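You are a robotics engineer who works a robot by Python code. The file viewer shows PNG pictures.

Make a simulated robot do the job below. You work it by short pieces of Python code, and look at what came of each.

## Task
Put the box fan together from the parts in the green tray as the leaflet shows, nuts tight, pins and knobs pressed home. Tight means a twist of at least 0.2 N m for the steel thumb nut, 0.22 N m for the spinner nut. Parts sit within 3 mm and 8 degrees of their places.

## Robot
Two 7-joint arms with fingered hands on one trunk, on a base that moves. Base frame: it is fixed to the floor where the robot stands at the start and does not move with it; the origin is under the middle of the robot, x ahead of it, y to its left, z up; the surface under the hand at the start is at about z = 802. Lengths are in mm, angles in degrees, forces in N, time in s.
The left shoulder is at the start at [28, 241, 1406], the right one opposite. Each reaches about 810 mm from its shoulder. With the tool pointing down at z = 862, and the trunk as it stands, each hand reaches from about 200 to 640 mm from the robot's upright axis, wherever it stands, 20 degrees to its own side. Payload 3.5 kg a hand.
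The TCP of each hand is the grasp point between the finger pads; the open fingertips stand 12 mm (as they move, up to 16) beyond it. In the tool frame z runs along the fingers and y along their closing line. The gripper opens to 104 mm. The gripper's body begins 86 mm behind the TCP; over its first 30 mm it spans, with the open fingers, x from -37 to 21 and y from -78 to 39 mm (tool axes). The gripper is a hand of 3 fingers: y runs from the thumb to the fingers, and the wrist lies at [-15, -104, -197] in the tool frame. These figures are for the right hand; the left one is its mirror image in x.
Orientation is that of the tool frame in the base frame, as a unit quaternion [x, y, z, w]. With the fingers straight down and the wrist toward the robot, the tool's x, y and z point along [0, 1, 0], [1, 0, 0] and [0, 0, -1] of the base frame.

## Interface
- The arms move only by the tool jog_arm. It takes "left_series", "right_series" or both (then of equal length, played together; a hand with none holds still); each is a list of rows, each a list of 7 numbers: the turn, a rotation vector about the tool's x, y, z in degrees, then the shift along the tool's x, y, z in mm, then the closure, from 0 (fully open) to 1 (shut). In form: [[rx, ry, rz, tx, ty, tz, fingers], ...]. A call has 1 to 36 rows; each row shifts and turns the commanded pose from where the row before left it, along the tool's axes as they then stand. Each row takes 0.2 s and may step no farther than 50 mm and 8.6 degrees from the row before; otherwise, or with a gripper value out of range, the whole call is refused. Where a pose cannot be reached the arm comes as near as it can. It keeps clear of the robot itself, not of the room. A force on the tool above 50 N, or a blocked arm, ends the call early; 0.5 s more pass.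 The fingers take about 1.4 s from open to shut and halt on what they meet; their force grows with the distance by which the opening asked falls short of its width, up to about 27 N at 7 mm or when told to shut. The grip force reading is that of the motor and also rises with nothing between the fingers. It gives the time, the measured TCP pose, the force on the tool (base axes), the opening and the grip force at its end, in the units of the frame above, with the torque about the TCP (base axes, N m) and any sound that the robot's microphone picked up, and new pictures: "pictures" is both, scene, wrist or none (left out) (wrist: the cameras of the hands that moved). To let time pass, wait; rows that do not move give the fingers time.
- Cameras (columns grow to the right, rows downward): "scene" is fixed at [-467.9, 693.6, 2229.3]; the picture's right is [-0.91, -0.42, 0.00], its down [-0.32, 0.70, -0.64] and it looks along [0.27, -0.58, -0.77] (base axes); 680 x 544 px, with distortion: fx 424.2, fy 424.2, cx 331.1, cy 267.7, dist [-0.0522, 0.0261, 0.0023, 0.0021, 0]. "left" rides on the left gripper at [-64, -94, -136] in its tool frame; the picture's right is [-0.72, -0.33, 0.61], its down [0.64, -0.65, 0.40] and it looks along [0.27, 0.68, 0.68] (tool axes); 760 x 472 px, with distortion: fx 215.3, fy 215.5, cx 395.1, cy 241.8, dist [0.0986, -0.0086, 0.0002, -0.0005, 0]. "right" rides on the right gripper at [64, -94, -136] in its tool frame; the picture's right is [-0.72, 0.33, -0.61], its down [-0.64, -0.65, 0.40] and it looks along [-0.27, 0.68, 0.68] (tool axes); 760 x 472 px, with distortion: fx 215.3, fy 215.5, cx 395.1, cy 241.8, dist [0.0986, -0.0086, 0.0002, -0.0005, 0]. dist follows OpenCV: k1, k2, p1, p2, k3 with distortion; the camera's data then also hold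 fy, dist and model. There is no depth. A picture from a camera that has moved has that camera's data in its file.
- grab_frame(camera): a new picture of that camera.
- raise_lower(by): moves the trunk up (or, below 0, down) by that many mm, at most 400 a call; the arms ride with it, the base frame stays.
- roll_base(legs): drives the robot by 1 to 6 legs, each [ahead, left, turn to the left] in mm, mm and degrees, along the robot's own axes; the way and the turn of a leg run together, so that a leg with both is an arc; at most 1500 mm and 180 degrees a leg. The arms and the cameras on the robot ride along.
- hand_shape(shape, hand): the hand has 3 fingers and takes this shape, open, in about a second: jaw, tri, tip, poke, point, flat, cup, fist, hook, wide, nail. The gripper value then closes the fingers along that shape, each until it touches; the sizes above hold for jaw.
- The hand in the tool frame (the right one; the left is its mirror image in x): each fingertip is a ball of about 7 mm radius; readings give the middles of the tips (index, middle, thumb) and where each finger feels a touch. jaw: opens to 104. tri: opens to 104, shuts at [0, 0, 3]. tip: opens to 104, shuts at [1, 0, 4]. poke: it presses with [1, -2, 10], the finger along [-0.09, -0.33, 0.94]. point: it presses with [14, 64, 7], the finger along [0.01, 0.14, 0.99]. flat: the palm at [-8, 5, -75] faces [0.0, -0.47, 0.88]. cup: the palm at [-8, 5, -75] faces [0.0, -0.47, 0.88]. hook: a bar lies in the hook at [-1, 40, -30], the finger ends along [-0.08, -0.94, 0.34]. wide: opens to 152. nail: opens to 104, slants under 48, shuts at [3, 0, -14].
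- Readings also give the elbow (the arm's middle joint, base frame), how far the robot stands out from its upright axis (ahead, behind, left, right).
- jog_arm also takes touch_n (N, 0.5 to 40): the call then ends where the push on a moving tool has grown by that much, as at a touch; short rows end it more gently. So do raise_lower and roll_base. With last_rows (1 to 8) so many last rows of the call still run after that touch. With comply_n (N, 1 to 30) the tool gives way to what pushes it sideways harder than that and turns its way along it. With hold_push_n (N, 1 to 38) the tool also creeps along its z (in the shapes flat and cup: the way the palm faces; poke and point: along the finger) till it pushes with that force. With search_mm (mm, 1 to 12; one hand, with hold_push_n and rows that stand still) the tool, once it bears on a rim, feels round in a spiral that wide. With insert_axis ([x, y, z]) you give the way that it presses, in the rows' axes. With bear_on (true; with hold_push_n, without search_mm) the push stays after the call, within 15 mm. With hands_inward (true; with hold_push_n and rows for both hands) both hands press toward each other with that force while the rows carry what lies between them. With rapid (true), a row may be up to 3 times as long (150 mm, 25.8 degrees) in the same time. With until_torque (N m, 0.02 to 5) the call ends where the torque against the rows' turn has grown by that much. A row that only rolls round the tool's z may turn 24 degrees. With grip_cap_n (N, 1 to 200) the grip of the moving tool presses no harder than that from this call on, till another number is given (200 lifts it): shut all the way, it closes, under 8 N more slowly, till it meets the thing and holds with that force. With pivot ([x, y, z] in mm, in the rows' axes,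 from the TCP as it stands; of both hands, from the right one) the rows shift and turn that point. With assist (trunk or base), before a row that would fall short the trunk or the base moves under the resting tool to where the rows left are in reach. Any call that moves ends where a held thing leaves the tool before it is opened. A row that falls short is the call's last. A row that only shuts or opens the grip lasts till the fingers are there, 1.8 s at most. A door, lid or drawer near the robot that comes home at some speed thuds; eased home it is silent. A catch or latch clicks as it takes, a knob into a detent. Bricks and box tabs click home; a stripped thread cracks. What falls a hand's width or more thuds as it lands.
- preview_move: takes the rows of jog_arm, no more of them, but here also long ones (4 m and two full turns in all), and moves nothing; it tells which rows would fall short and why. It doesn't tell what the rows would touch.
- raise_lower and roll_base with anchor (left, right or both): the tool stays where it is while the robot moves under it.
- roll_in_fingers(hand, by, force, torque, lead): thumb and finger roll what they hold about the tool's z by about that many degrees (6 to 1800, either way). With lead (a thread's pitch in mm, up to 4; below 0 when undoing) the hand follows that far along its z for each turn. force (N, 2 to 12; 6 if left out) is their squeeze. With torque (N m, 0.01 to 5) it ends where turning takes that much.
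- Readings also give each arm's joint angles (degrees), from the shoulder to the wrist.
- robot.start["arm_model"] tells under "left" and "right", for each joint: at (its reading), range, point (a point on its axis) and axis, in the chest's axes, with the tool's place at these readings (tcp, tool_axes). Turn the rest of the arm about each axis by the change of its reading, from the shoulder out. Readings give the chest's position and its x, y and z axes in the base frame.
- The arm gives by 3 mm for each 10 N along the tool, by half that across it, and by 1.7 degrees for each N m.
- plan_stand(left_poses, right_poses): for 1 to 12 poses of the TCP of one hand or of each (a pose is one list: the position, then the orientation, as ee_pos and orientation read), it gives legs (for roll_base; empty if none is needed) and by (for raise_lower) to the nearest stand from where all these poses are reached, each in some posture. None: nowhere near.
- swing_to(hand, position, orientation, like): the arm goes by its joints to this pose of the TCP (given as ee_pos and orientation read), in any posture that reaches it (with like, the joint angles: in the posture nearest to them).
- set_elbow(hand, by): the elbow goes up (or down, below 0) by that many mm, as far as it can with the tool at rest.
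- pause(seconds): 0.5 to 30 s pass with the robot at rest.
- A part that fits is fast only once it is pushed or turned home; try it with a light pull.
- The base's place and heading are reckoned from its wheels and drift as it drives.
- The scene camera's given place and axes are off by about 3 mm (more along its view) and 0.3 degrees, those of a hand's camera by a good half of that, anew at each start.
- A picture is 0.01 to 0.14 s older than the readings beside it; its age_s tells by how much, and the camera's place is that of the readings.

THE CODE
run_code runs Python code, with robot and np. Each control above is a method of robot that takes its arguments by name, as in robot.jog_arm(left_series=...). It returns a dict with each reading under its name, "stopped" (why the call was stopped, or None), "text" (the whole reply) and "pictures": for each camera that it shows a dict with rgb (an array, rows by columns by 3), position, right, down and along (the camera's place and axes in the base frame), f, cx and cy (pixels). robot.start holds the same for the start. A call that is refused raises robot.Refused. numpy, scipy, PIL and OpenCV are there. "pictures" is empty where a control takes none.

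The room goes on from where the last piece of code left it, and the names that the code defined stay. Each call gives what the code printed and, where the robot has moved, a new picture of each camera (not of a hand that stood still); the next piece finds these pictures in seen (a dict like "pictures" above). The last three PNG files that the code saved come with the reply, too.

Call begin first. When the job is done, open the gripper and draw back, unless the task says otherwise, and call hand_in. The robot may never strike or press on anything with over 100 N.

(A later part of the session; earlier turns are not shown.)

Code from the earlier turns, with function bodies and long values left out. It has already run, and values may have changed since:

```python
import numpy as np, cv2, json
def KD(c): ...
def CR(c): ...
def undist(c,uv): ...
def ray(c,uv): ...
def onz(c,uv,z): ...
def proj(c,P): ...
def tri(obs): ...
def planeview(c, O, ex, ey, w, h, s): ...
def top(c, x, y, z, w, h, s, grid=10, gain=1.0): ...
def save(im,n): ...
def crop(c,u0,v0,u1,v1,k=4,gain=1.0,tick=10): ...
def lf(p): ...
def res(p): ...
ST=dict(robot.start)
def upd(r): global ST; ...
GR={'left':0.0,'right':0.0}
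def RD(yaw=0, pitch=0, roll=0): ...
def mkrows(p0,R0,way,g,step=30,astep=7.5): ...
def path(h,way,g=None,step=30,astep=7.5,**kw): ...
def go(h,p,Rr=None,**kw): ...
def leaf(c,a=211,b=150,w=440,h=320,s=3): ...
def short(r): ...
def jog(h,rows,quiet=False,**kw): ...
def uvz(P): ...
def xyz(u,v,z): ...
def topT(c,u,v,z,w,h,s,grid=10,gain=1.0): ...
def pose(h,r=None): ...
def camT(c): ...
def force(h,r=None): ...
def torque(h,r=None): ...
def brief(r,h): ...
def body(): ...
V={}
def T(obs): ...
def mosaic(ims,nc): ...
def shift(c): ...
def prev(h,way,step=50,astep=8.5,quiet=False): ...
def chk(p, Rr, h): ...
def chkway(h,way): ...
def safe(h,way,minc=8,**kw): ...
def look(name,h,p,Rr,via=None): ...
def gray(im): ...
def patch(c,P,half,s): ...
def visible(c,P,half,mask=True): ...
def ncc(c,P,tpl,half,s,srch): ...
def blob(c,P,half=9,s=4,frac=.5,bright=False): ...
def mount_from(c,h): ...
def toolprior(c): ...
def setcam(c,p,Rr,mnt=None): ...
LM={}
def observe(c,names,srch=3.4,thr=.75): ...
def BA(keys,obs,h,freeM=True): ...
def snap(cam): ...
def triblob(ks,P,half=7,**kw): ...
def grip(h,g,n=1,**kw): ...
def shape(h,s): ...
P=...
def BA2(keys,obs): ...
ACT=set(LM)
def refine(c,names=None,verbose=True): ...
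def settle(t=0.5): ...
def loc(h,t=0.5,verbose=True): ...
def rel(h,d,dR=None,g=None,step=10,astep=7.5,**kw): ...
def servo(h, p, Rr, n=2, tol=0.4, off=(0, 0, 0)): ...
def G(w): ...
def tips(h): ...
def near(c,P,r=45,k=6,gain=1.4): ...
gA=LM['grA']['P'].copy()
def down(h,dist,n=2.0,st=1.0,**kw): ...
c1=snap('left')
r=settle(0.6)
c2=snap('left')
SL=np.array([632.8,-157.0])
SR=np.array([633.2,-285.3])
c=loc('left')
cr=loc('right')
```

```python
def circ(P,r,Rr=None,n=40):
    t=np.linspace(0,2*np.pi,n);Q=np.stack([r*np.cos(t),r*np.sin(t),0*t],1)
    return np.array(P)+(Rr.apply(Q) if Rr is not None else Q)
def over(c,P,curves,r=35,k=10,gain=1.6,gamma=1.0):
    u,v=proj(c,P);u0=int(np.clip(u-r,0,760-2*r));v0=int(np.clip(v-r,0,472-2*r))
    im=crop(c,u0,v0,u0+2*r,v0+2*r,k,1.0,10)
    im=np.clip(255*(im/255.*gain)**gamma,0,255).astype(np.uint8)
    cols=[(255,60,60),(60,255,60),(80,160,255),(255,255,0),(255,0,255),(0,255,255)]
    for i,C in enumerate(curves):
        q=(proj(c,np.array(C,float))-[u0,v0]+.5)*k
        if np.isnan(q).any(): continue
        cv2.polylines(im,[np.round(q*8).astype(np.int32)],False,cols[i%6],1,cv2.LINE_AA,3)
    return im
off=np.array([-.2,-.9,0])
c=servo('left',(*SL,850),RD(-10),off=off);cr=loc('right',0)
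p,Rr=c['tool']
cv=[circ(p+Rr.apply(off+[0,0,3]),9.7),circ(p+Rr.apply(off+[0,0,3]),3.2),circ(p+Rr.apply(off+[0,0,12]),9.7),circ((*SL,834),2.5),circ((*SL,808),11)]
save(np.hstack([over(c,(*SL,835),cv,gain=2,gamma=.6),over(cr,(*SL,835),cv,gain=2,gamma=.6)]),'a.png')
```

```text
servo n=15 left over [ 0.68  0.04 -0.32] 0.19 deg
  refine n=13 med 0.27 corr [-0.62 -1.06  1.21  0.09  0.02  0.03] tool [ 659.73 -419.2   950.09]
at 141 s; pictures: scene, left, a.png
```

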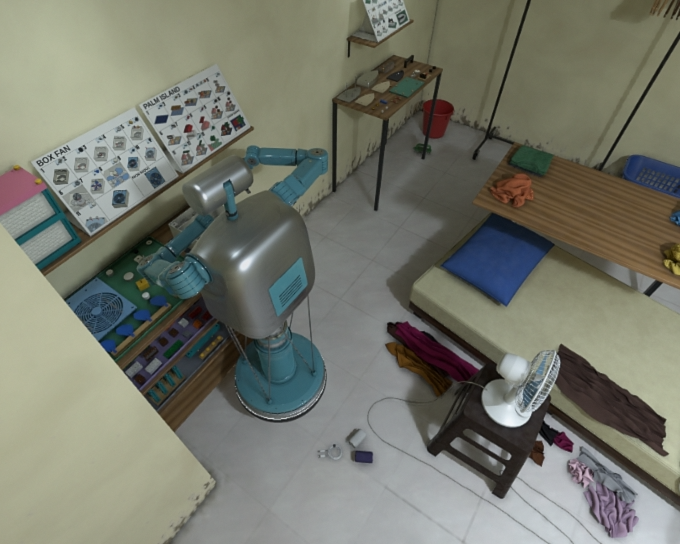

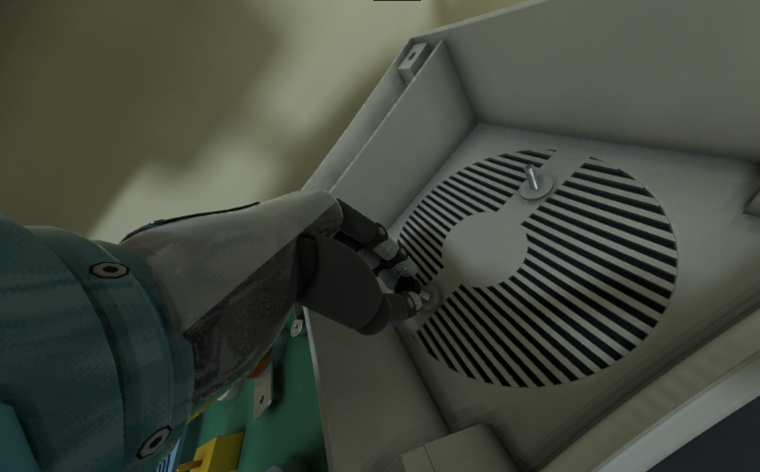

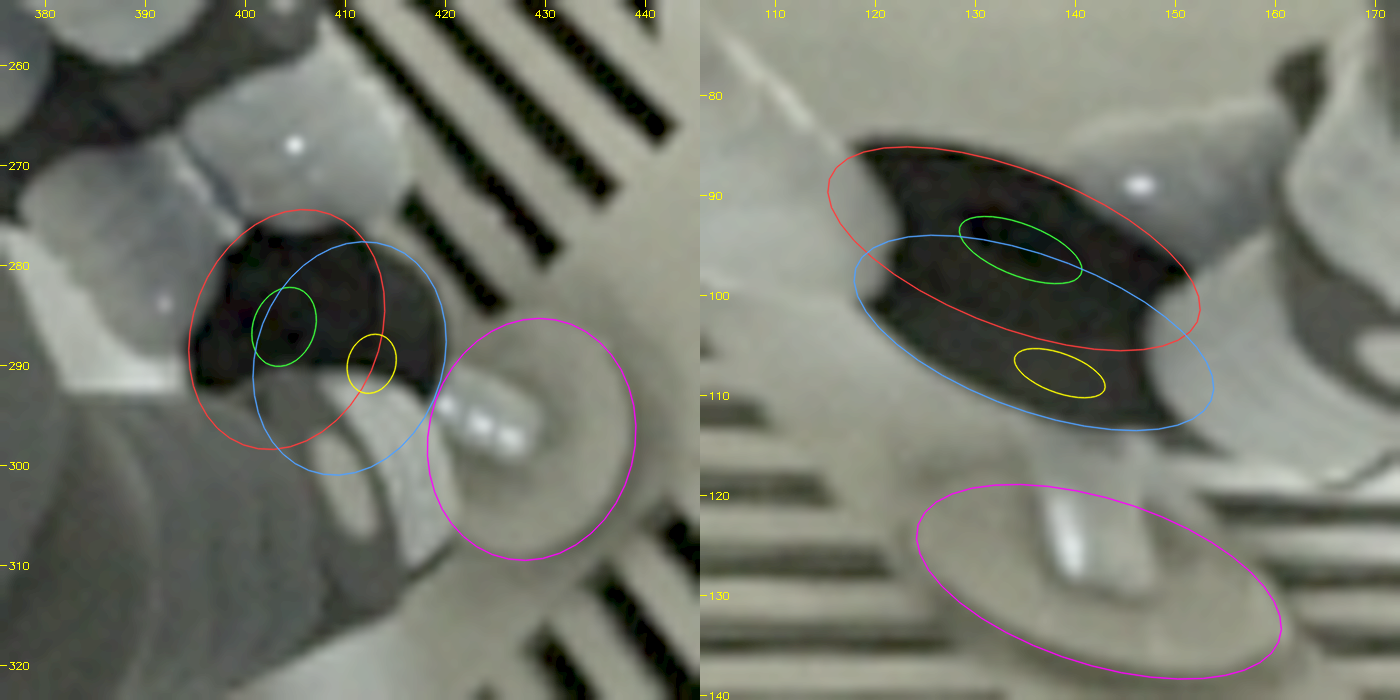

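```python
rel('left',(.7,0,-1))
r=down('left',32,3.0,1.0)
r=settle();brief(r,'left')
c=loc('left',0);cr=loc('right',0)
p,Rr=c['tool']
cv=[circ(p+Rr.apply(off+[0,0,3]),9.7),circ(p+Rr.apply(off+[0,0,3]),3.2),circ(p+Rr.apply(off+[0,0,12]),9.7),circ((*SL,834),2.5),circ((*SL,808),11)]
save(np.hstack([over(c,(*SL,825),cv,gain=2,gamma=.6),over(cr,(*SL,825),cv,gain=2,gamma=.6)]),'a.png')
```

```text
t141.3 left p [ 634.8 -156.9  849.2] yaw -9.9 z [0.001, 0.001, -1.0] F [-0.1 -0.2 -0.5] T [ 0.03  0.01 -0.02] w 11.8 gf 6.8 el [ 521.  156. 1031.] 
    >> left_touch: [[-6.3, 6.9, 4.2], [5.5, 7.3, 4.4], [-0.5, -9.9, 2.5]]
t147.9 left p [ 634.9 -156.7  822.4] yaw -9.9 z [0.001, 0.001, -1.0] F [-0.6 -0.3  1.6] T [ 0.   -0.02 -0.03] w 10.1 gf 6.2 el [ 511.  154. 1016.] STOP:stopped in row 30 (left hand): the force on the tool changed by as much as was asked; the commanded pose now lies on the row's line, as far along as the tool got
    >> left_touch: [[-6.8, 6.6, 3.7], [5.2, 7.4, 4.0], [-0.1, -9.9, 3.5]]
    >> stopped in row 30 (left hand): the force on the tool changed by as much as was asked; the commanded pose now lies on the row's line, as far along as the tool got
t148.4 left p [ 634.9 -156.7  822.5] yaw -9.9 z [0.001, 0.001, -1.0] F [ 0.2 -0.2  1.7] T [ 0.02 -0.01  0.  ] w 10.1 gf 6.3 el [ 511.  154. 1016.] 
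    >> left_mean force: [-0.41, 0.49, 1.48]
    >> left_touch: [[-6.7, 6.5, 3.9], [5.2, 6.8, 3.8], [-0.5, -10.2, 2.0]]
    >> right_mean force: [0.25, 0.07, -0.02]
  refine n=15 med 0.39 corr [-0.57 -0.9  -0.22 -0.03  0.1   0.05] tool [ 634.47 -157.32  822.13]
  refine n=13 med 0.29 corr [-0.63 -0.91  0.95  0.09  0.03  0.02] tool [ 659.73 -419.05  949.87]
at 148 s; pictures: scene, left, a.png
```

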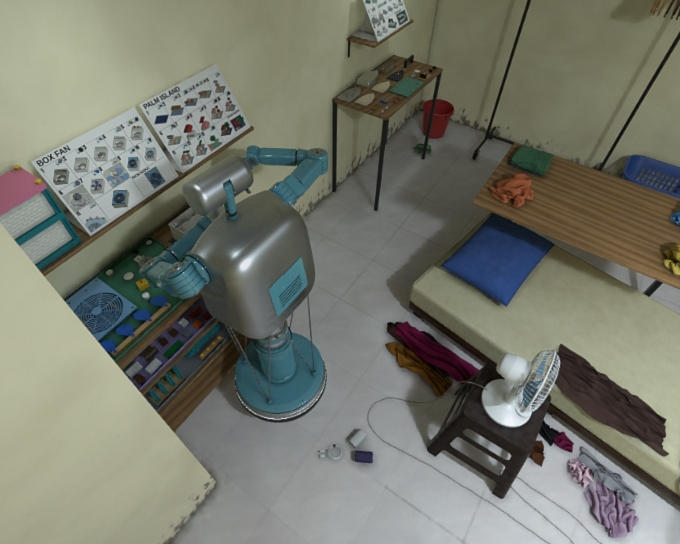

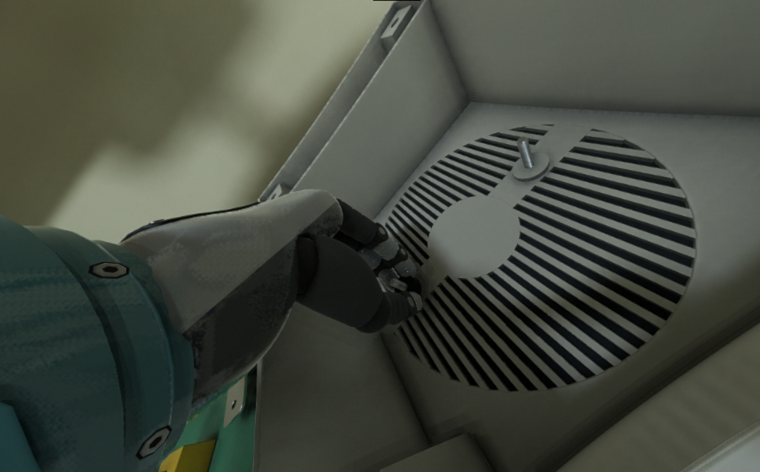

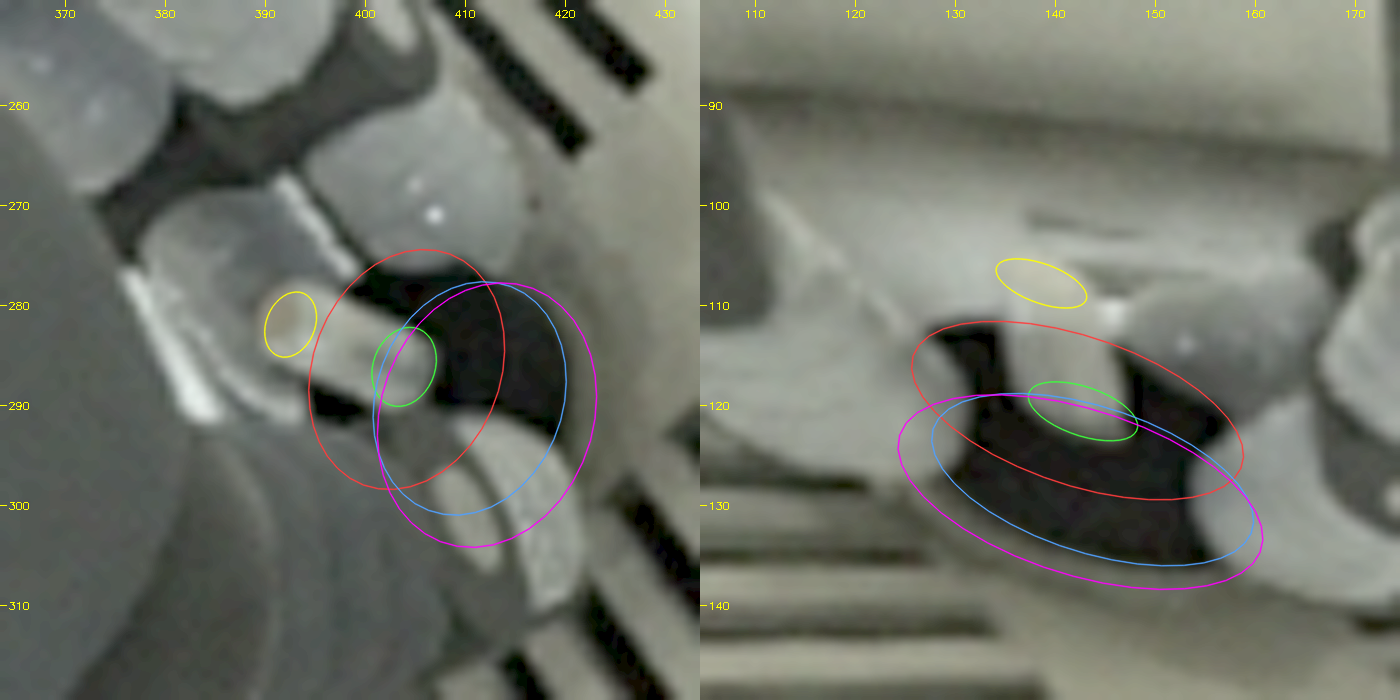

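```python
r=down('left',3,3.0,.5)
r=settle();brief(r,'left')
grip('left',G(32))
rel('left',(0,0,45),step=15)
c=loc('left');cr=loc('right',0)
cv=[circ((*SL,818.5),9.7),circ((*SL,809.5),9.7),circ((*SL,834),2.5),circ((*SL,809),11)]
save(np.hstack([over(c,(*SL,820),cv,gain=2,gamma=.6),over(cr,(*SL,820),cv,gain=2,gamma=.6)]),'a.png')
```

```text
t149.9 left p [ 634.8 -156.7  822.4] yaw -9.9 z [0.001, 0.001, -1.0] F [ 0.2 -0.1  1.1] T [-0.02 -0.03 -0.01] w 10.1 gf 5.6 el [ 511.  154. 1016.] STOP:stopped in row 5 (left hand): the force on the tool changed by as much as was asked; the commanded pose now lies on the row's line, as far along as the tool got
    >> left_touch: [[-6.0, 7.1, 4.0], [5.1, 6.7, 3.5], [0.0, -9.7, 3.7]]
    >> stopped in row 5 (left hand): the force on the tool changed by as much as was asked; the commanded pose now lies on the row's line, as far along as the tool got
t150.4 left p [ 634.8 -156.7  822.4] yaw -9.9 z [0.001, 0.001, -1.0] F [ 0.3 -0.3  2. ] T [-0.03  0.01 -0.01] w 10.1 gf 5.8 el [ 511.  154. 1016.] 
    >> left_mean force: [0.31, -0.03, 1.39]
    >> left_touch: [[-6.2, 7.2, 3.8], [5.0, 7.5, 3.8], [-0.3, -10.3, 3.2]]
    >> right_mean force: [0.07, -0.03, -0.23]
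t151.8 left p [ 634.8 -156.7  821.9] yaw -9.9 z [0.001, 0.001, -1.0] F [ 0.1 -0.9 -0.6] T [-0.02  0.01  0.03] w 30.5 gf 0.0 el [ 511.  154. 1016.] 
    >> left_mean force: [0.11, 0.14, 0.63]
    >> right_mean force: [-0.1, -0.01, 0.15]
t152.8 left p [ 634.8 -156.9  867.2] yaw -9.9 z [0.001, 0.001, -1.0] F [-0.3  0.5 -0.2] T [0.02 0.02 0.02] w 30.6 gf 0.0 el [ 519.  153. 1032.] 
  refine n=16 med 0.15 corr [-0.23 -0.34  0.12 -0.04  0.07 -0.01] tool [ 634.15 -157.09  866.97]
  refine n=14 med 0.24 corr [-0.66 -1.18  1.3   0.08  0.03  0.03] tool [ 659.7  -419.32  950.18]
at 153 s; pictures: scene, left, a.png
```

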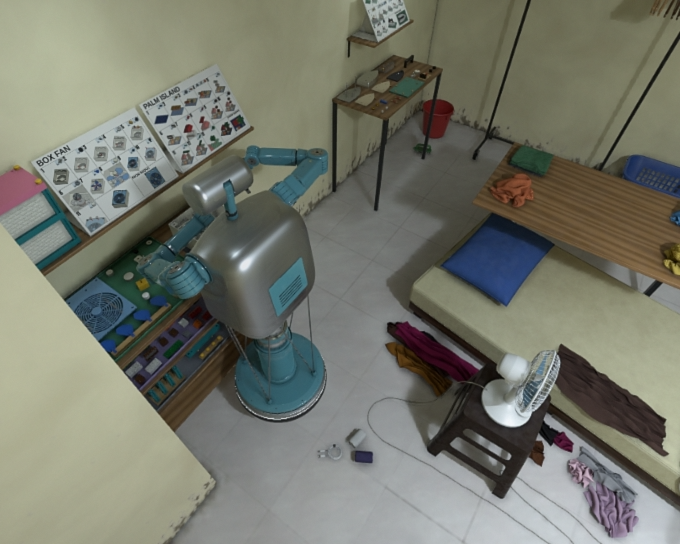

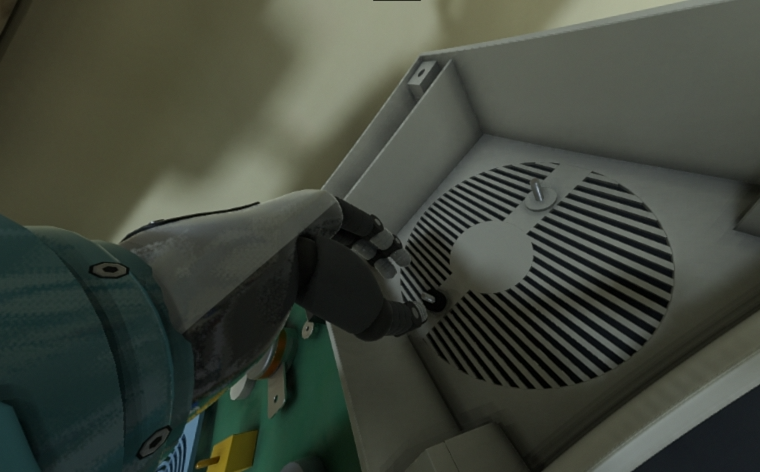

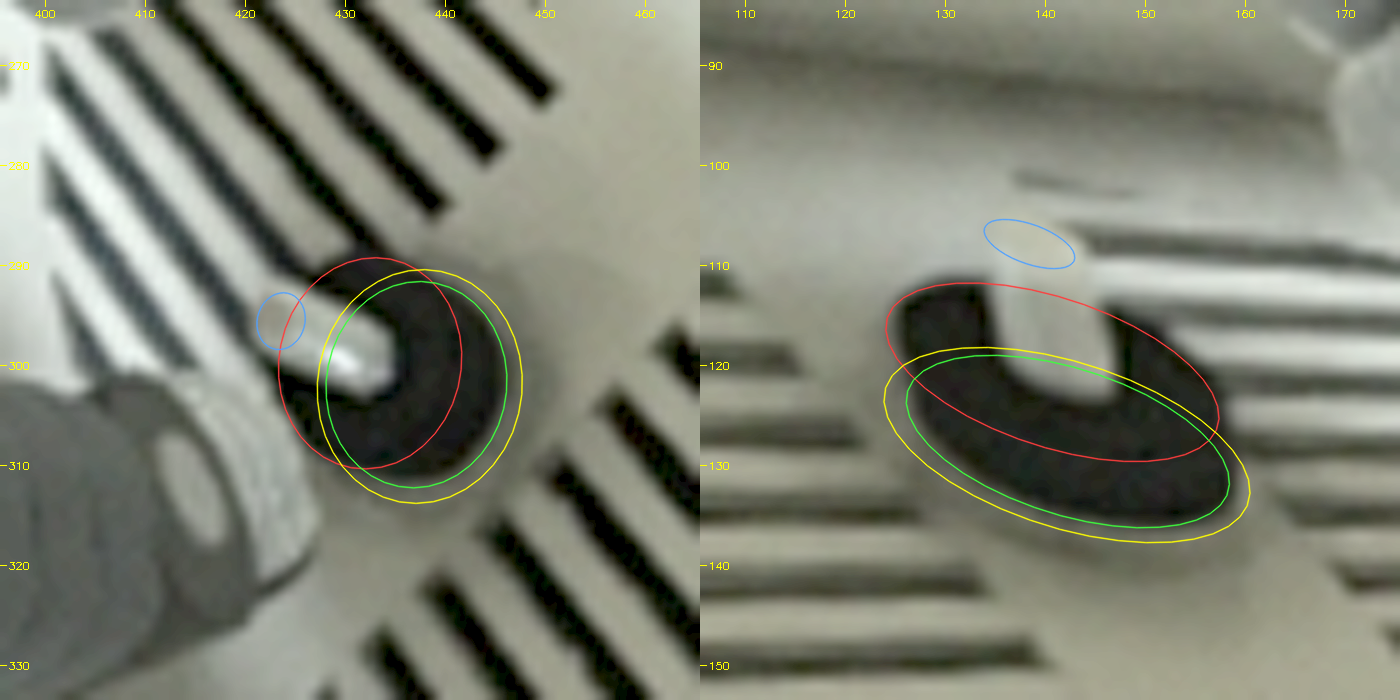

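```python
safe('left',[((634,-157,935),None),((690,0,935),RD(-10)),((745,5,905),RD(-10)),((800,5,860),RD(-10,10))])
V['g1']=loc('left')
safe('left',[((830,5,858),RD(-20,5))])
V['g2']=loc('left')
safe('left',[((860,20,858),RD(-55,0))])
V['g3']=loc('left')
save(mosaic([top(V[k],885,20,805,160,90,4.5,10,2.2) for k in('l3','g1','g2','g3')],2),'a.png')
save(mosaic([top(V[k],885,20,818,160,90,4.5,10,2.2) for k in('l3','g1','g2','g3')],2),'b.png')
```

```text
t156.7 left p [800.5   4.4 859.5] yaw -10.2 z [0.165, -0.029, -0.986] F [ 0.1  0.1 -0.5] T [-0.    0.06  0.01] w 30.6 gf 0.1 el [ 512.  273. 1045.] 
  refine n=2 med 0.15 corr [ 0.06 -0.17  0.51 -0.02 -0.   -0.01] tool [800.77   4.43 860.69]
t158.0 left p [831.4   6.4 857.3] yaw -20.2 z [0.084, -0.031, -0.996] F [ 0.8  0.8 -0.3] T [-0.01 -0.01  0.01] w 30.6 gf 0.0 el [ 527.  261. 1065.] 
  refine n=3 med 0.28 corr [ 0.04 -1.25  0.9  -0.05  0.03  0.08] tool [831.17   5.15 858.9 ]
t160.0 left p [858.4  19.6 859. ] yaw -55.1 z [-0.0, -0.004, -1.0] F [-0.2 -0.4  0.5] T [0.02 0.   0.01] w 30.6 gf 0.1 el [ 549.  204. 1093.] 
  refine n=3 med 0.28 corr [ 0.4  -1.15  0.27 -0.05  0.04  0.02] tool [858.88  19.04 858.97]
at 160 s; pictures: scene, left, a.png, b.png
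```

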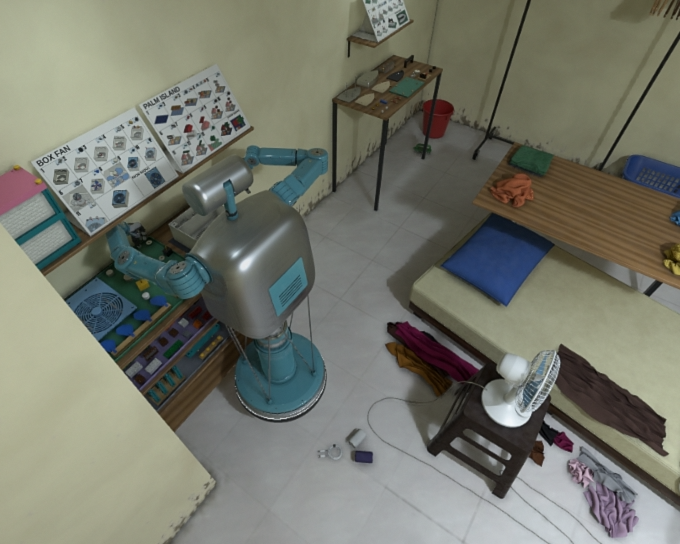

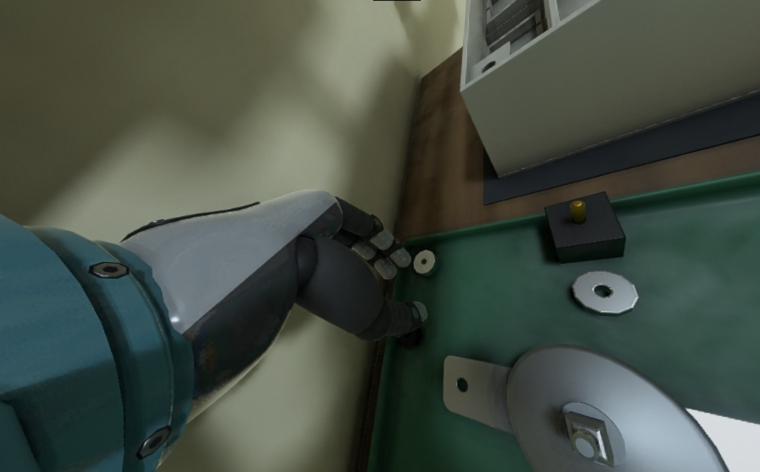

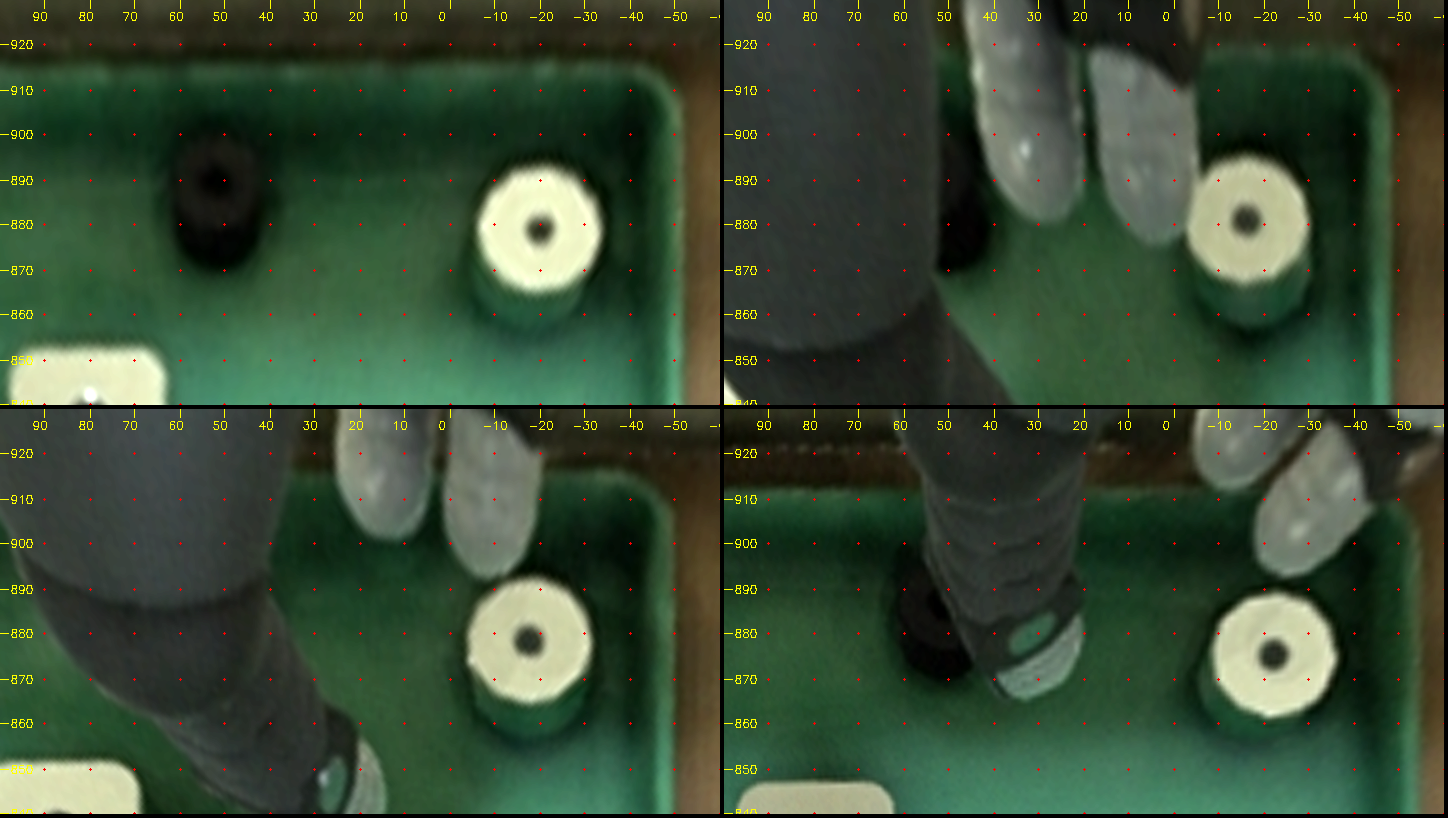

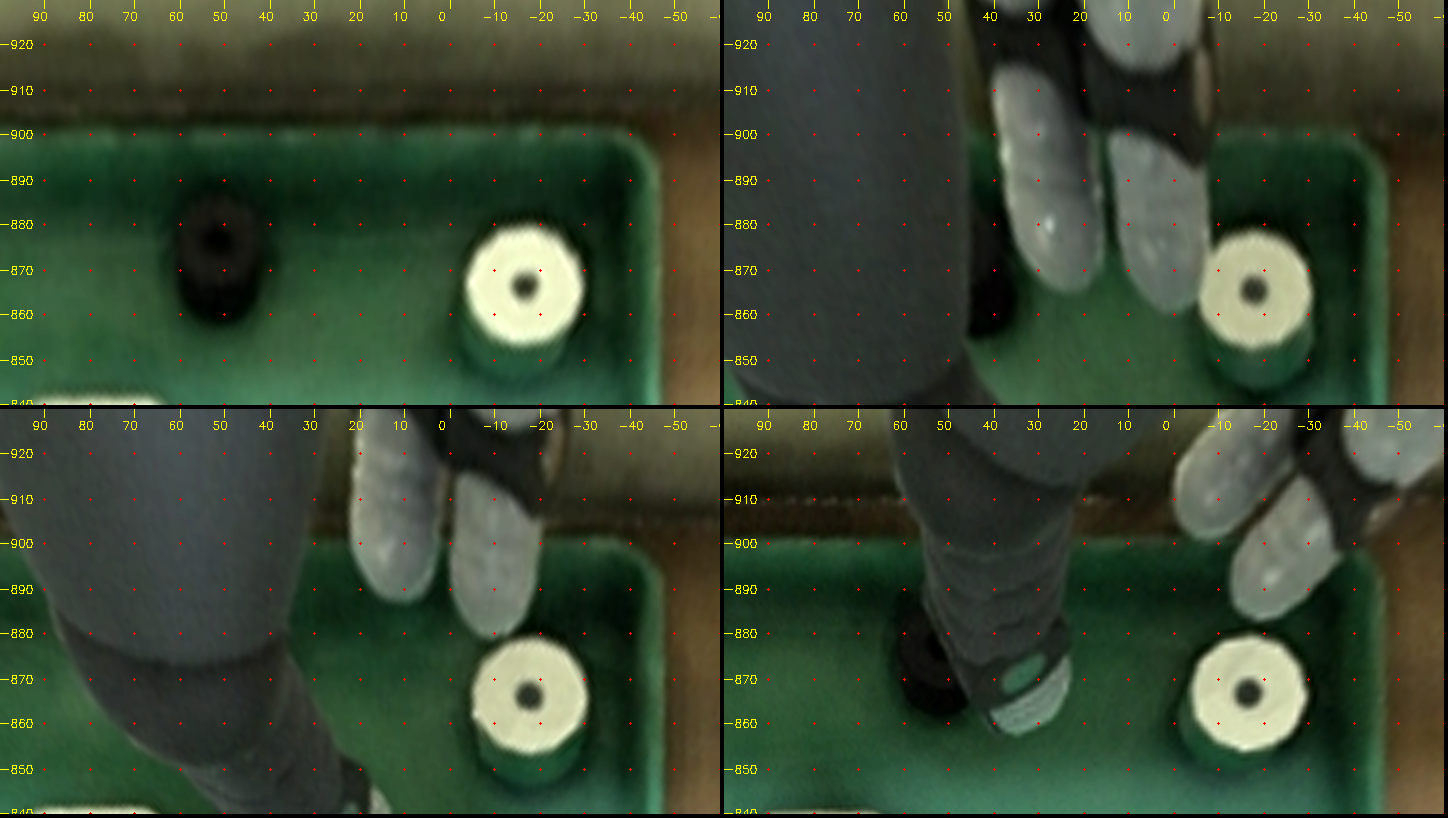

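```python
safe('left',[((850,35,855),RD(-65,0,12))])
shape('left','tip')
grip('left',G(34))
gB=LM['grB']['P'].copy();Rg=RD(-75,0,20);offp=np.array([0,0,3.5])
safe('left',[(np.array([gB[0],gB[1],835])-Rg.apply(offp),Rg)])
c=servo('left',(gB[0],gB[1],826),Rg,off=offp);tips('left');body()
cv=[circ((*gB[:2],813.5),9.7),circ((*gB[:2],804.5),9.7)]
save(over(c,gB,cv,r=50,k=8,gain=2.5,gamma=.6),'a.png')
```

```text
Traceback (most recent call last):
  File "code37", line 2, in <module>
    safe('left',[((850,35,855),RD(-65,0,12))])
    ~~~~^^^^^^^^^^^^^^^^^^^^^^^^^^^^^^^^^^^^^^
  File "code19", line 22, in safe
    if m<minc: raise Exception('clearance %.0f'%m)
               ^^^^^^^^^^^^^^^^^^^^^^^^^^^^^^^^^^^
Exception: clearance 7
at 160 s; pictures: none, as the robot has not moved
```

```python
safe('left',[((850,35,850),RD(-65,0,12))],minc=3)
shape('left','tip')
grip('left',G(34))
gB=LM['grB']['P'].copy();Rg=RD(-75,0,20);offp=np.array([0,0,3.5])
safe('left',[(np.array([gB[0],gB[1],835])-Rg.apply(offp),Rg)],minc=3)
c=servo('left',(gB[0],gB[1],826),Rg,off=offp);tips('left');body()
cv=[circ((*gB[:2],813.5),9.7),circ((*gB[:2],804.5),9.7)]
save(over(c,gB,cv,r=50,k=8,gain=2.5,gamma=.6),'a.png')
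```

```text
t161.6 left p [850.8  33.  849. ] yaw -65.0 z [0.187, 0.087, -0.978] F [ 0.2  0.  -0.6] T [-0.02  0.03 -0.04] w 30.6 gf 0.0 el [ 534.  247. 1076.] 
t164.4 left p [850.9  33.3 849.1] yaw -65.0 z [0.185, 0.087, -0.979] F [ 0.3  0.3 -0.3] T [-0.01 -0.    0.  ] w 35.7 gf 0.1 el [ 534.  247. 1076.] 
    >> left_mean force: [-0.11, 0.08, 0.0]
    >> right_mean force: [-0.05, 0.07, 0.15]
t165.3 left p [880.1  51.3 838.4] yaw -75.2 z [0.331, 0.09, -0.939] F [0.3 0.2 0.5] T [ 0.04 -0.03  0.03] w 35.9 gf 0.1 el [ 541.  227. 1073.] 
  servo n=4 left over [-0.39 -0.37 -0.3 ] 0.21 deg
  tips [[-0.4, 23.9, 4.4], [9.5, -3.7, -48.1], [0.0, -25.6, 3.5]]
base [188.9 -57.8] 0.0 chest [ 241.24  -58.72 1188.9 ] [0.1399, -0.0259, 0.9898] out [714.0, 240.0, 348.0, 604.0] trunk [-281.0, 473.0]
 L [74.1, 11.6, -65.8, 36.8, 86.3, -47.2, -71.2]  R [41.4, 81.1, -36.1, 117.3, 73.2, -54.9, 14.9]
at 168 s; pictures: scene, left, a.png
```

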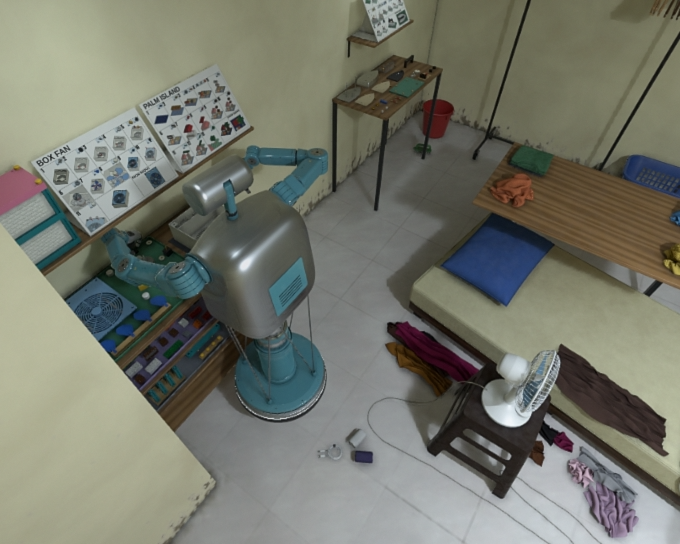

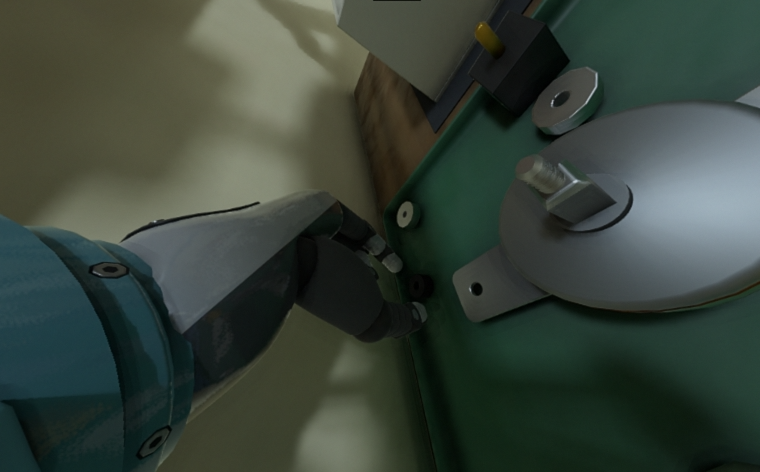

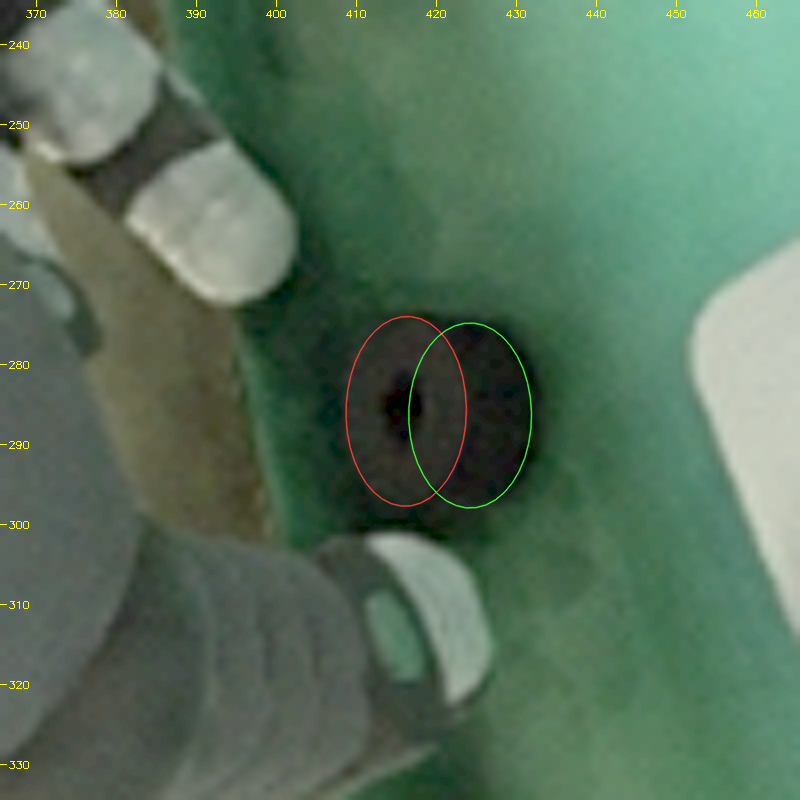

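```python
print(c['position'])
rel('left',(-.4,-.4,-7))
r=down('left',12,2.0,1.0)
c0=loc('left')
r=grip('left',1.0,grip_cap_n=5)
r=settle(0.6);brief(r,'left');tips('left')
c1=snap('left')
r=rel('left',(0,0,18),step=6)
r=settle(0.6);brief(r,'left');tips('left')
c2=snap('left')
ACT.discard('grB')
save(mosaic([crop(c,365,245,445,325,6,3.5) for c in(c0,c1,c2)],3),'a.png')
```

```text
[753.8  114.68 934.31]
t168.5 left p [880.1  50.7 821. ] yaw -75.0 z [0.329, 0.092, -0.94] F [ 0.5 -0.3 -0.2] T [ 0.    0.   -0.01] w 35.9 gf 0.0 el [ 538.  214. 1070.] 
t170.6 left p [880.4  50.2 816. ] yaw -75.0 z [0.329, 0.092, -0.94] F [ 0.1  0.3 -0.7] T [ 0.01 -0.02 -0.02] w 29.9 gf 5.9 el [ 539.  209. 1069.] STOP:stopped in row 8 (left hand): the force on the tool changed by as much as was asked; the commanded pose now lies on the row's line, as far along as the tool got
    >> stopped in row 8 (left hand): the force on the tool changed by as much as was asked; the commanded pose now lies on the row's line, as far along as the tool got
  refine n=2 med 0.19 corr [ 0.22  0.64  0.22 -0.01  0.    0.07] tool [880.3   50.65 816.5 ]
t172.0 left p [880.6  49.9 816.4] yaw -75.0 z [0.329, 0.092, -0.94] F [0.2 0.1 0.1] T [-0.01  0.02  0.  ] w 19.4 gf 0.0 el [ 539.  209. 1069.] 
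    >> left_mean force: [-0.14, 0.07, 0.45]
    >> left_touch: [[-3.4, 18.0, 11.9], -, -]
    >> right_mean force: [-0.08, 0.43, 0.08]
t172.6 left p [880.9  49.3 817. ] yaw -75.1 z [0.329, 0.09, -0.94] F [ 0.2 -0.5  1.4] T [-0.01  0.01  0.01] w 4.3 gf 0.0 el [ 539.  209. 1069.] 
    >> left_mean force: [0.09, -0.59, 0.85]
    >> left_touch: [[-3.9, 10.7, 13.1], -, -]
    >> right_mean force: [0.27, -0.44, -0.05]
  tips [[-0.9, 9.1, 4.4], [8.5, -4.2, -46.5], [0.4, -8.6, 2.8]]
t173.7 left p [880.5  49.3 834.4] yaw -75.0 z [0.329, 0.092, -0.94] F [-0.3 -0.4 -0.5] T [ 0.06  0.02 -0.01] w 0.0 gf 4.7 el [ 542.  223. 1074.] 
t174.4 left p [881.2  48.8 833.9] yaw -75.0 z [0.329, 0.092, -0.94] F [-0.4 -0.4 -0.2] T [-0.01  0.01 -0.03] w 0.0 gf 5.0 el [ 542.  223. 1074.] 
    >> left_mean force: [-0.4, -0.31, -0.4]
    >> right_mean force: [0.43, 0.01, 0.22]
  tips [[-1.8, 2.7, 4.1], [8.9, -4.2, -46.9], [1.5, -8.0, 4.4]]
at 174 s; pictures: scene, left, a.png
```

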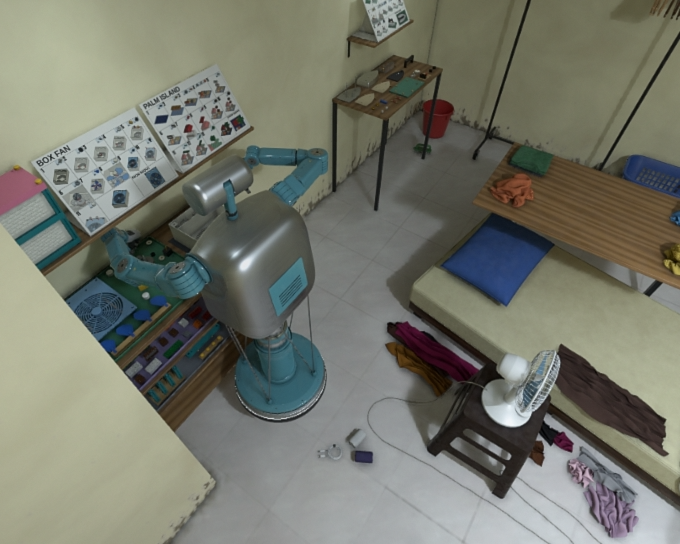

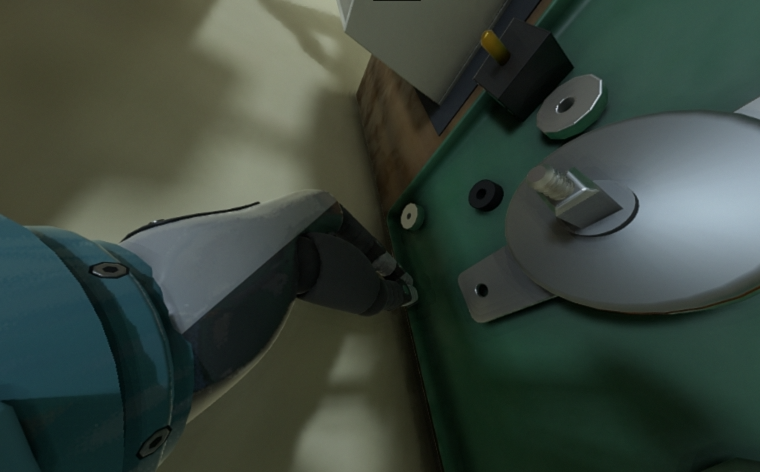

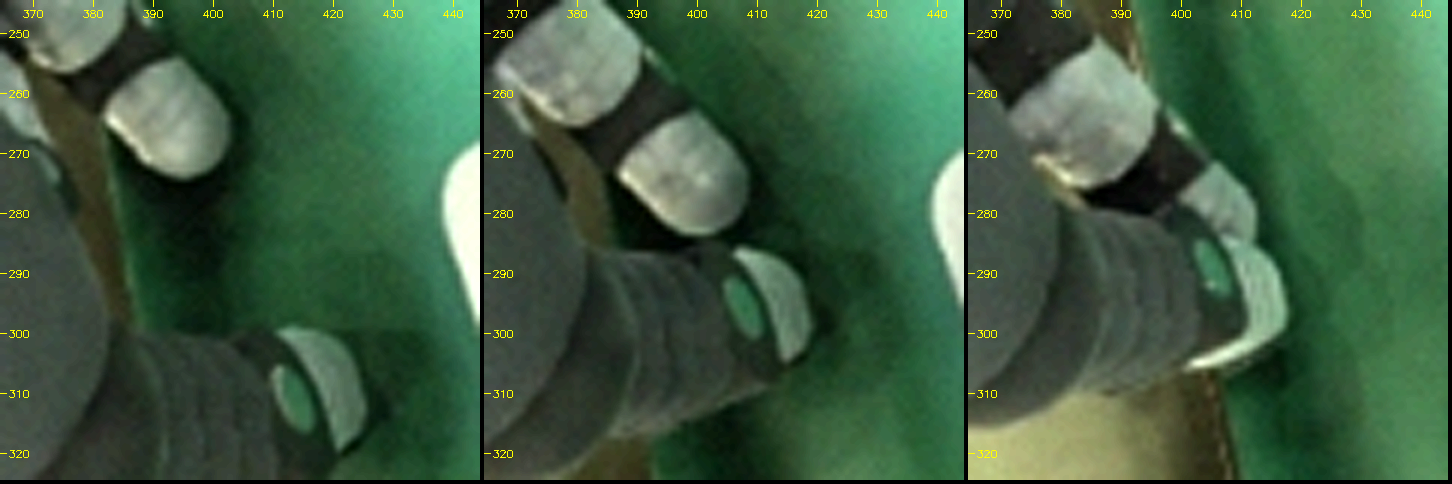

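```python
c=loc('left');V['g4']=c
print(onz(c,(484,193),813.5))
safe('left',[((850,40,850),RD(-65,0,12)),((800,30,860),RD(-30,0,0))],minc=3)
shape('left','tri')
V['g5']=loc('left')
safe('left',[((760,50,890),RD(-10,0,0))],minc=3,g=G(38))
V['g6']=loc('left')
P=onz(V['g4'],(484,193),813.5)
print(triblob(['g4','g5','g6'],P,7))
save(mosaic([top(V[k],810,10,813.5,140,170,3.4,10,2) for k in('g4','g5','g6')],3),'a.png')
```

```text
refine n=3 med 0.22 corr [-0.42  1.14  0.52 -0.02 -0.01  0.1 ] tool [880.44  50.74 834.6 ]
[798.41  19.87 813.5 ]
t179.3 left p [799.7  31.2 860.3] yaw -29.9 z [0.003, -0.005, -1.0] F [ 0.3 -0.1  0.5] T [0.04 0.03 0.02] w 0.0 gf 5.7 el [ 516.  295. 1065.] 
  refine n=2 med 0.16 corr [-0.14 -0.32  0.14 -0.02  0.02  0.06] tool [799.12  31.73 861.08]
Traceback (most recent call last):
  File "code40", line 7, in <module>
    safe('left',[((760,50,890),RD(-10,0,0))],minc=3,g=G(38))
    ~~~~^^^^^^^^^^^^^^^^^^^^^^^^^^^^^^^^^^^^^^^^^^^^^^^^^^^^
  File "code19", line 22, in safe
    if m<minc: raise Exception('clearance %.0f'%m)
               ^^^^^^^^^^^^^^^^^^^^^^^^^^^^^^^^^^^
Exception: clearance 2
at 181 s; pictures: scene, left
```

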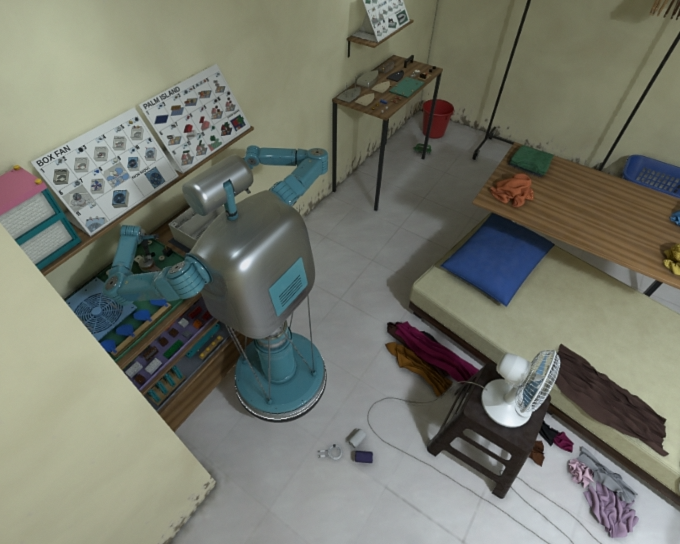

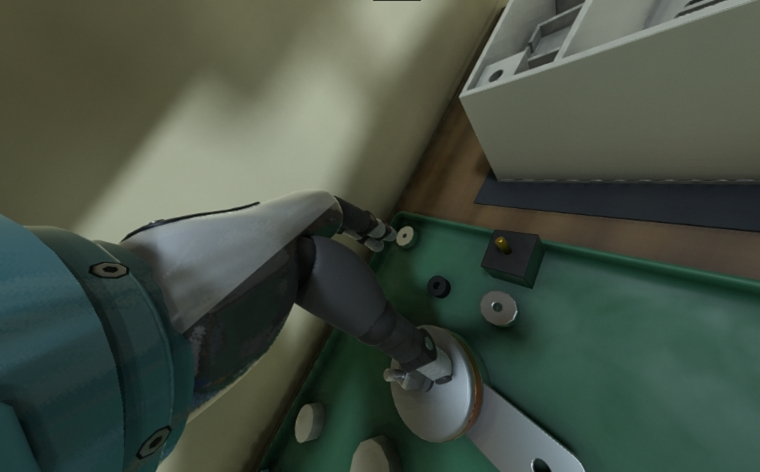

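```python
grip('left',G(38))
safe('left',[((785,10,862),RD(-10,0,0)),((740,5,880),RD(0,0,0))],minc=0)
V['g6']=loc('left')
P=onz(V['g4'],(484,193),813.5)
res_=triblob(['g4','g5','g6'],P,7);print(res_)
for n in('motB','motF','nutA','nutB'):
    for k in('g4','g5','g6'):
        if visible(V[k],LM[n]['P'],5): print(n,k,blob(V[k],LM[n]['P'],LM[n]['half'])[0]-LM[n]['P'])
save(mosaic([top(V[k],810,10,813.5,140,170,3.4,10,2) for k in('g4','g5','g6')],3),'a.png')
```

```text
t182.6 left p [799.8  31.4 860.2] yaw -30.0 z [0.005, -0.007, -1.0] F [-0.2 -0.5  0.2] T [0.01 0.03 0.  ] w 39.6 gf 0.3 el [ 516.  295. 1065.] 
    >> left_mean force: [-0.06, 0.05, -0.02]
    >> right_mean force: [-0.1, 0.07, -0.14]
t184.1 left p [740.5   6.5 879. ] yaw -0.1 z [0.004, 0.002, -1.0] F [-0.9  0.2  0. ] T [-0.01  0.01 -0.02] w 38.8 gf 0.0 el [ 518.  270. 1046.] 
  refine n=4 med 0.32 corr [-0.52 -0.99 -0.56 -0.02  0.18  0.43] tool [739.56   5.31 880.88]
(array([800.4,  18.5, 813.9]), [0.3, 0.2, 0.1], [np.float64(7.1), np.float64(6.8), np.float64(7.3)])
motB g4 [-0.15 -0.09  0.  ]
motF g6 [0.14 0.36 0.  ]
nutA g4 [ 0.07 -0.04  0.  ]
nutA g5 [-0.08 -0.01  0.  ]
nutA g6 [0.26 0.31 0.  ]
nutB g4 [-0.19  0.18  0.  ]
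nutB g6 [-0.28  0.35  0.  ]
at 185 s; pictures: scene, left, a.png
```

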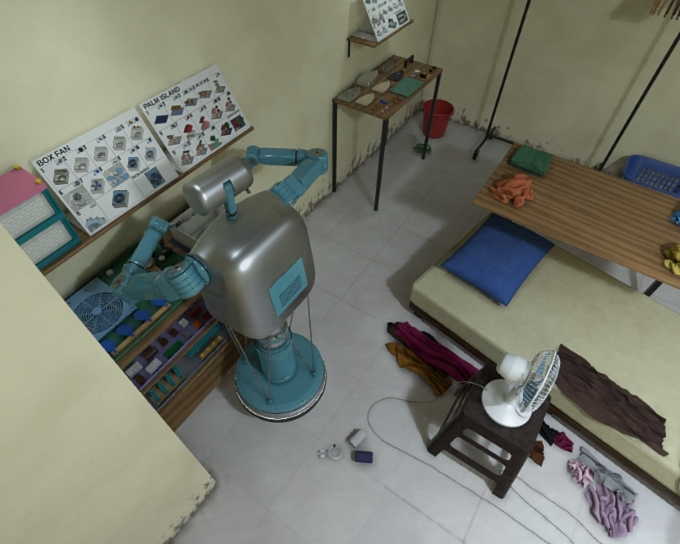

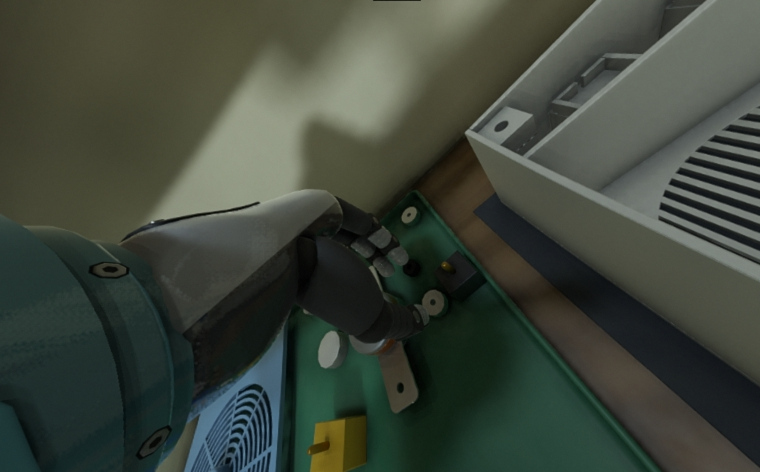

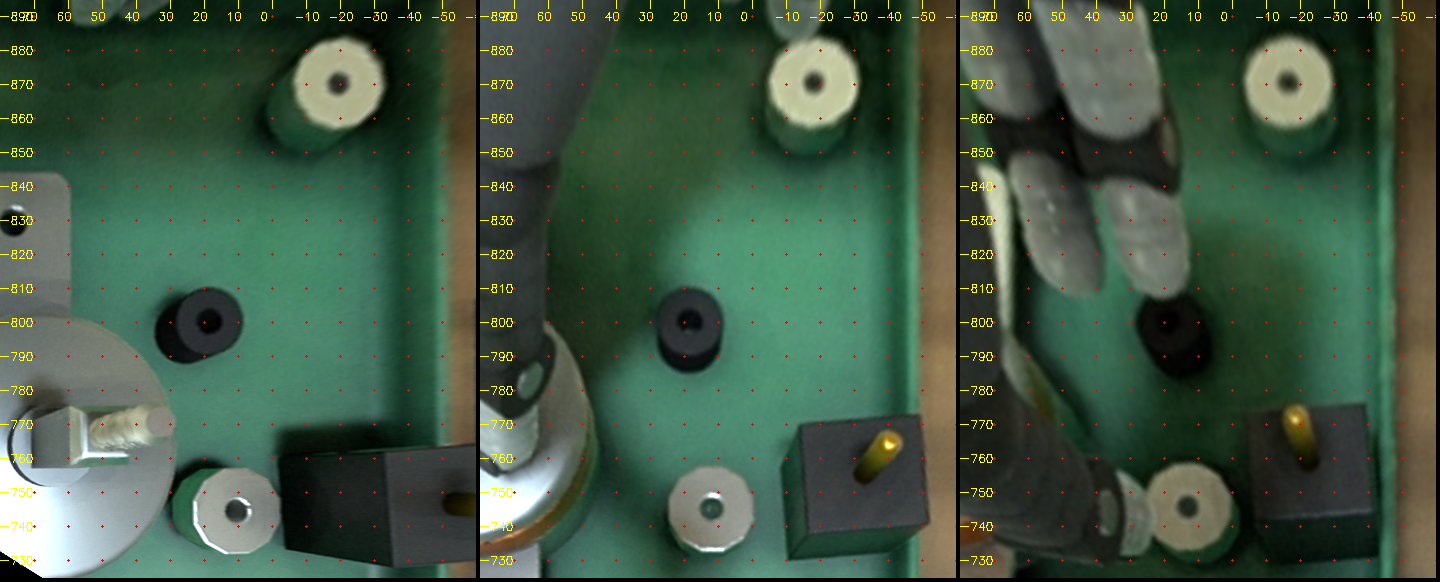

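```python
gB=np.array([800.4,18.5,813.7]);LM['grB']['P']=gB.copy();ACT.add('grB')
safe('left',[((785,15,862),None),((gB[0],gB[1],840),RD(0))],minc=0)
c=servo('left',(gB[0]+.3,gB[1],830),RD(0),n=1)
p,_=c['tool']
rel('left',np.array([gB[0]+.3,gB[1],817.2])-p,step=3)
c0=loc('left');brief(ST,'left')
save(crop(c0,350,235,450,335,7,2.6),'a.png')
```

```text
t185.8 left p [799.2  16.8 838.6] yaw -0.2 z [-0.002, 0.001, -1.0] F [ 0.7 -0.5 -0.3] T [ 0.04 -0.03  0.02] w 38.8 gf 0.0 el [ 519.  250. 1041.] 
  servo n=2 left over [ 0.46  0.95 -0.69] 0.24 deg
t188.7 left p [801.9  19.4 816.7] yaw -0.2 z [-0.002, 0.001, -1.0] F [0.1 0.4 0.1] T [0.   0.   0.06] w 38.8 gf 0.0 el [ 514.  246. 1035.] 
    >> left_touch: [-, -, [-4.2, -30.6, 12.8]]
  refine n=2 med 0.17 corr [-0.41  0.01 -0.16 -0.01 -0.    0.  ] tool [801.31  19.42 816.3 ]
t189.2 left p [801.9  19.3 816.7] yaw -0.2 z [-0.002, 0.001, -1.0] F [-0.9 -0.5  0. ] T [-0.03  0.01  0.01] w 38.6 gf 0.1 el [ 514.  246. 1035.] 
    >> left_mean force: [0.44, -0.09, 0.39]
    >> left_touch: [-, -, [-3.9, -31.3, 12.4]]
    >> right_mean force: [-0.04, -0.05, 0.13]
at 189 s; pictures: scene, left, a.png
```

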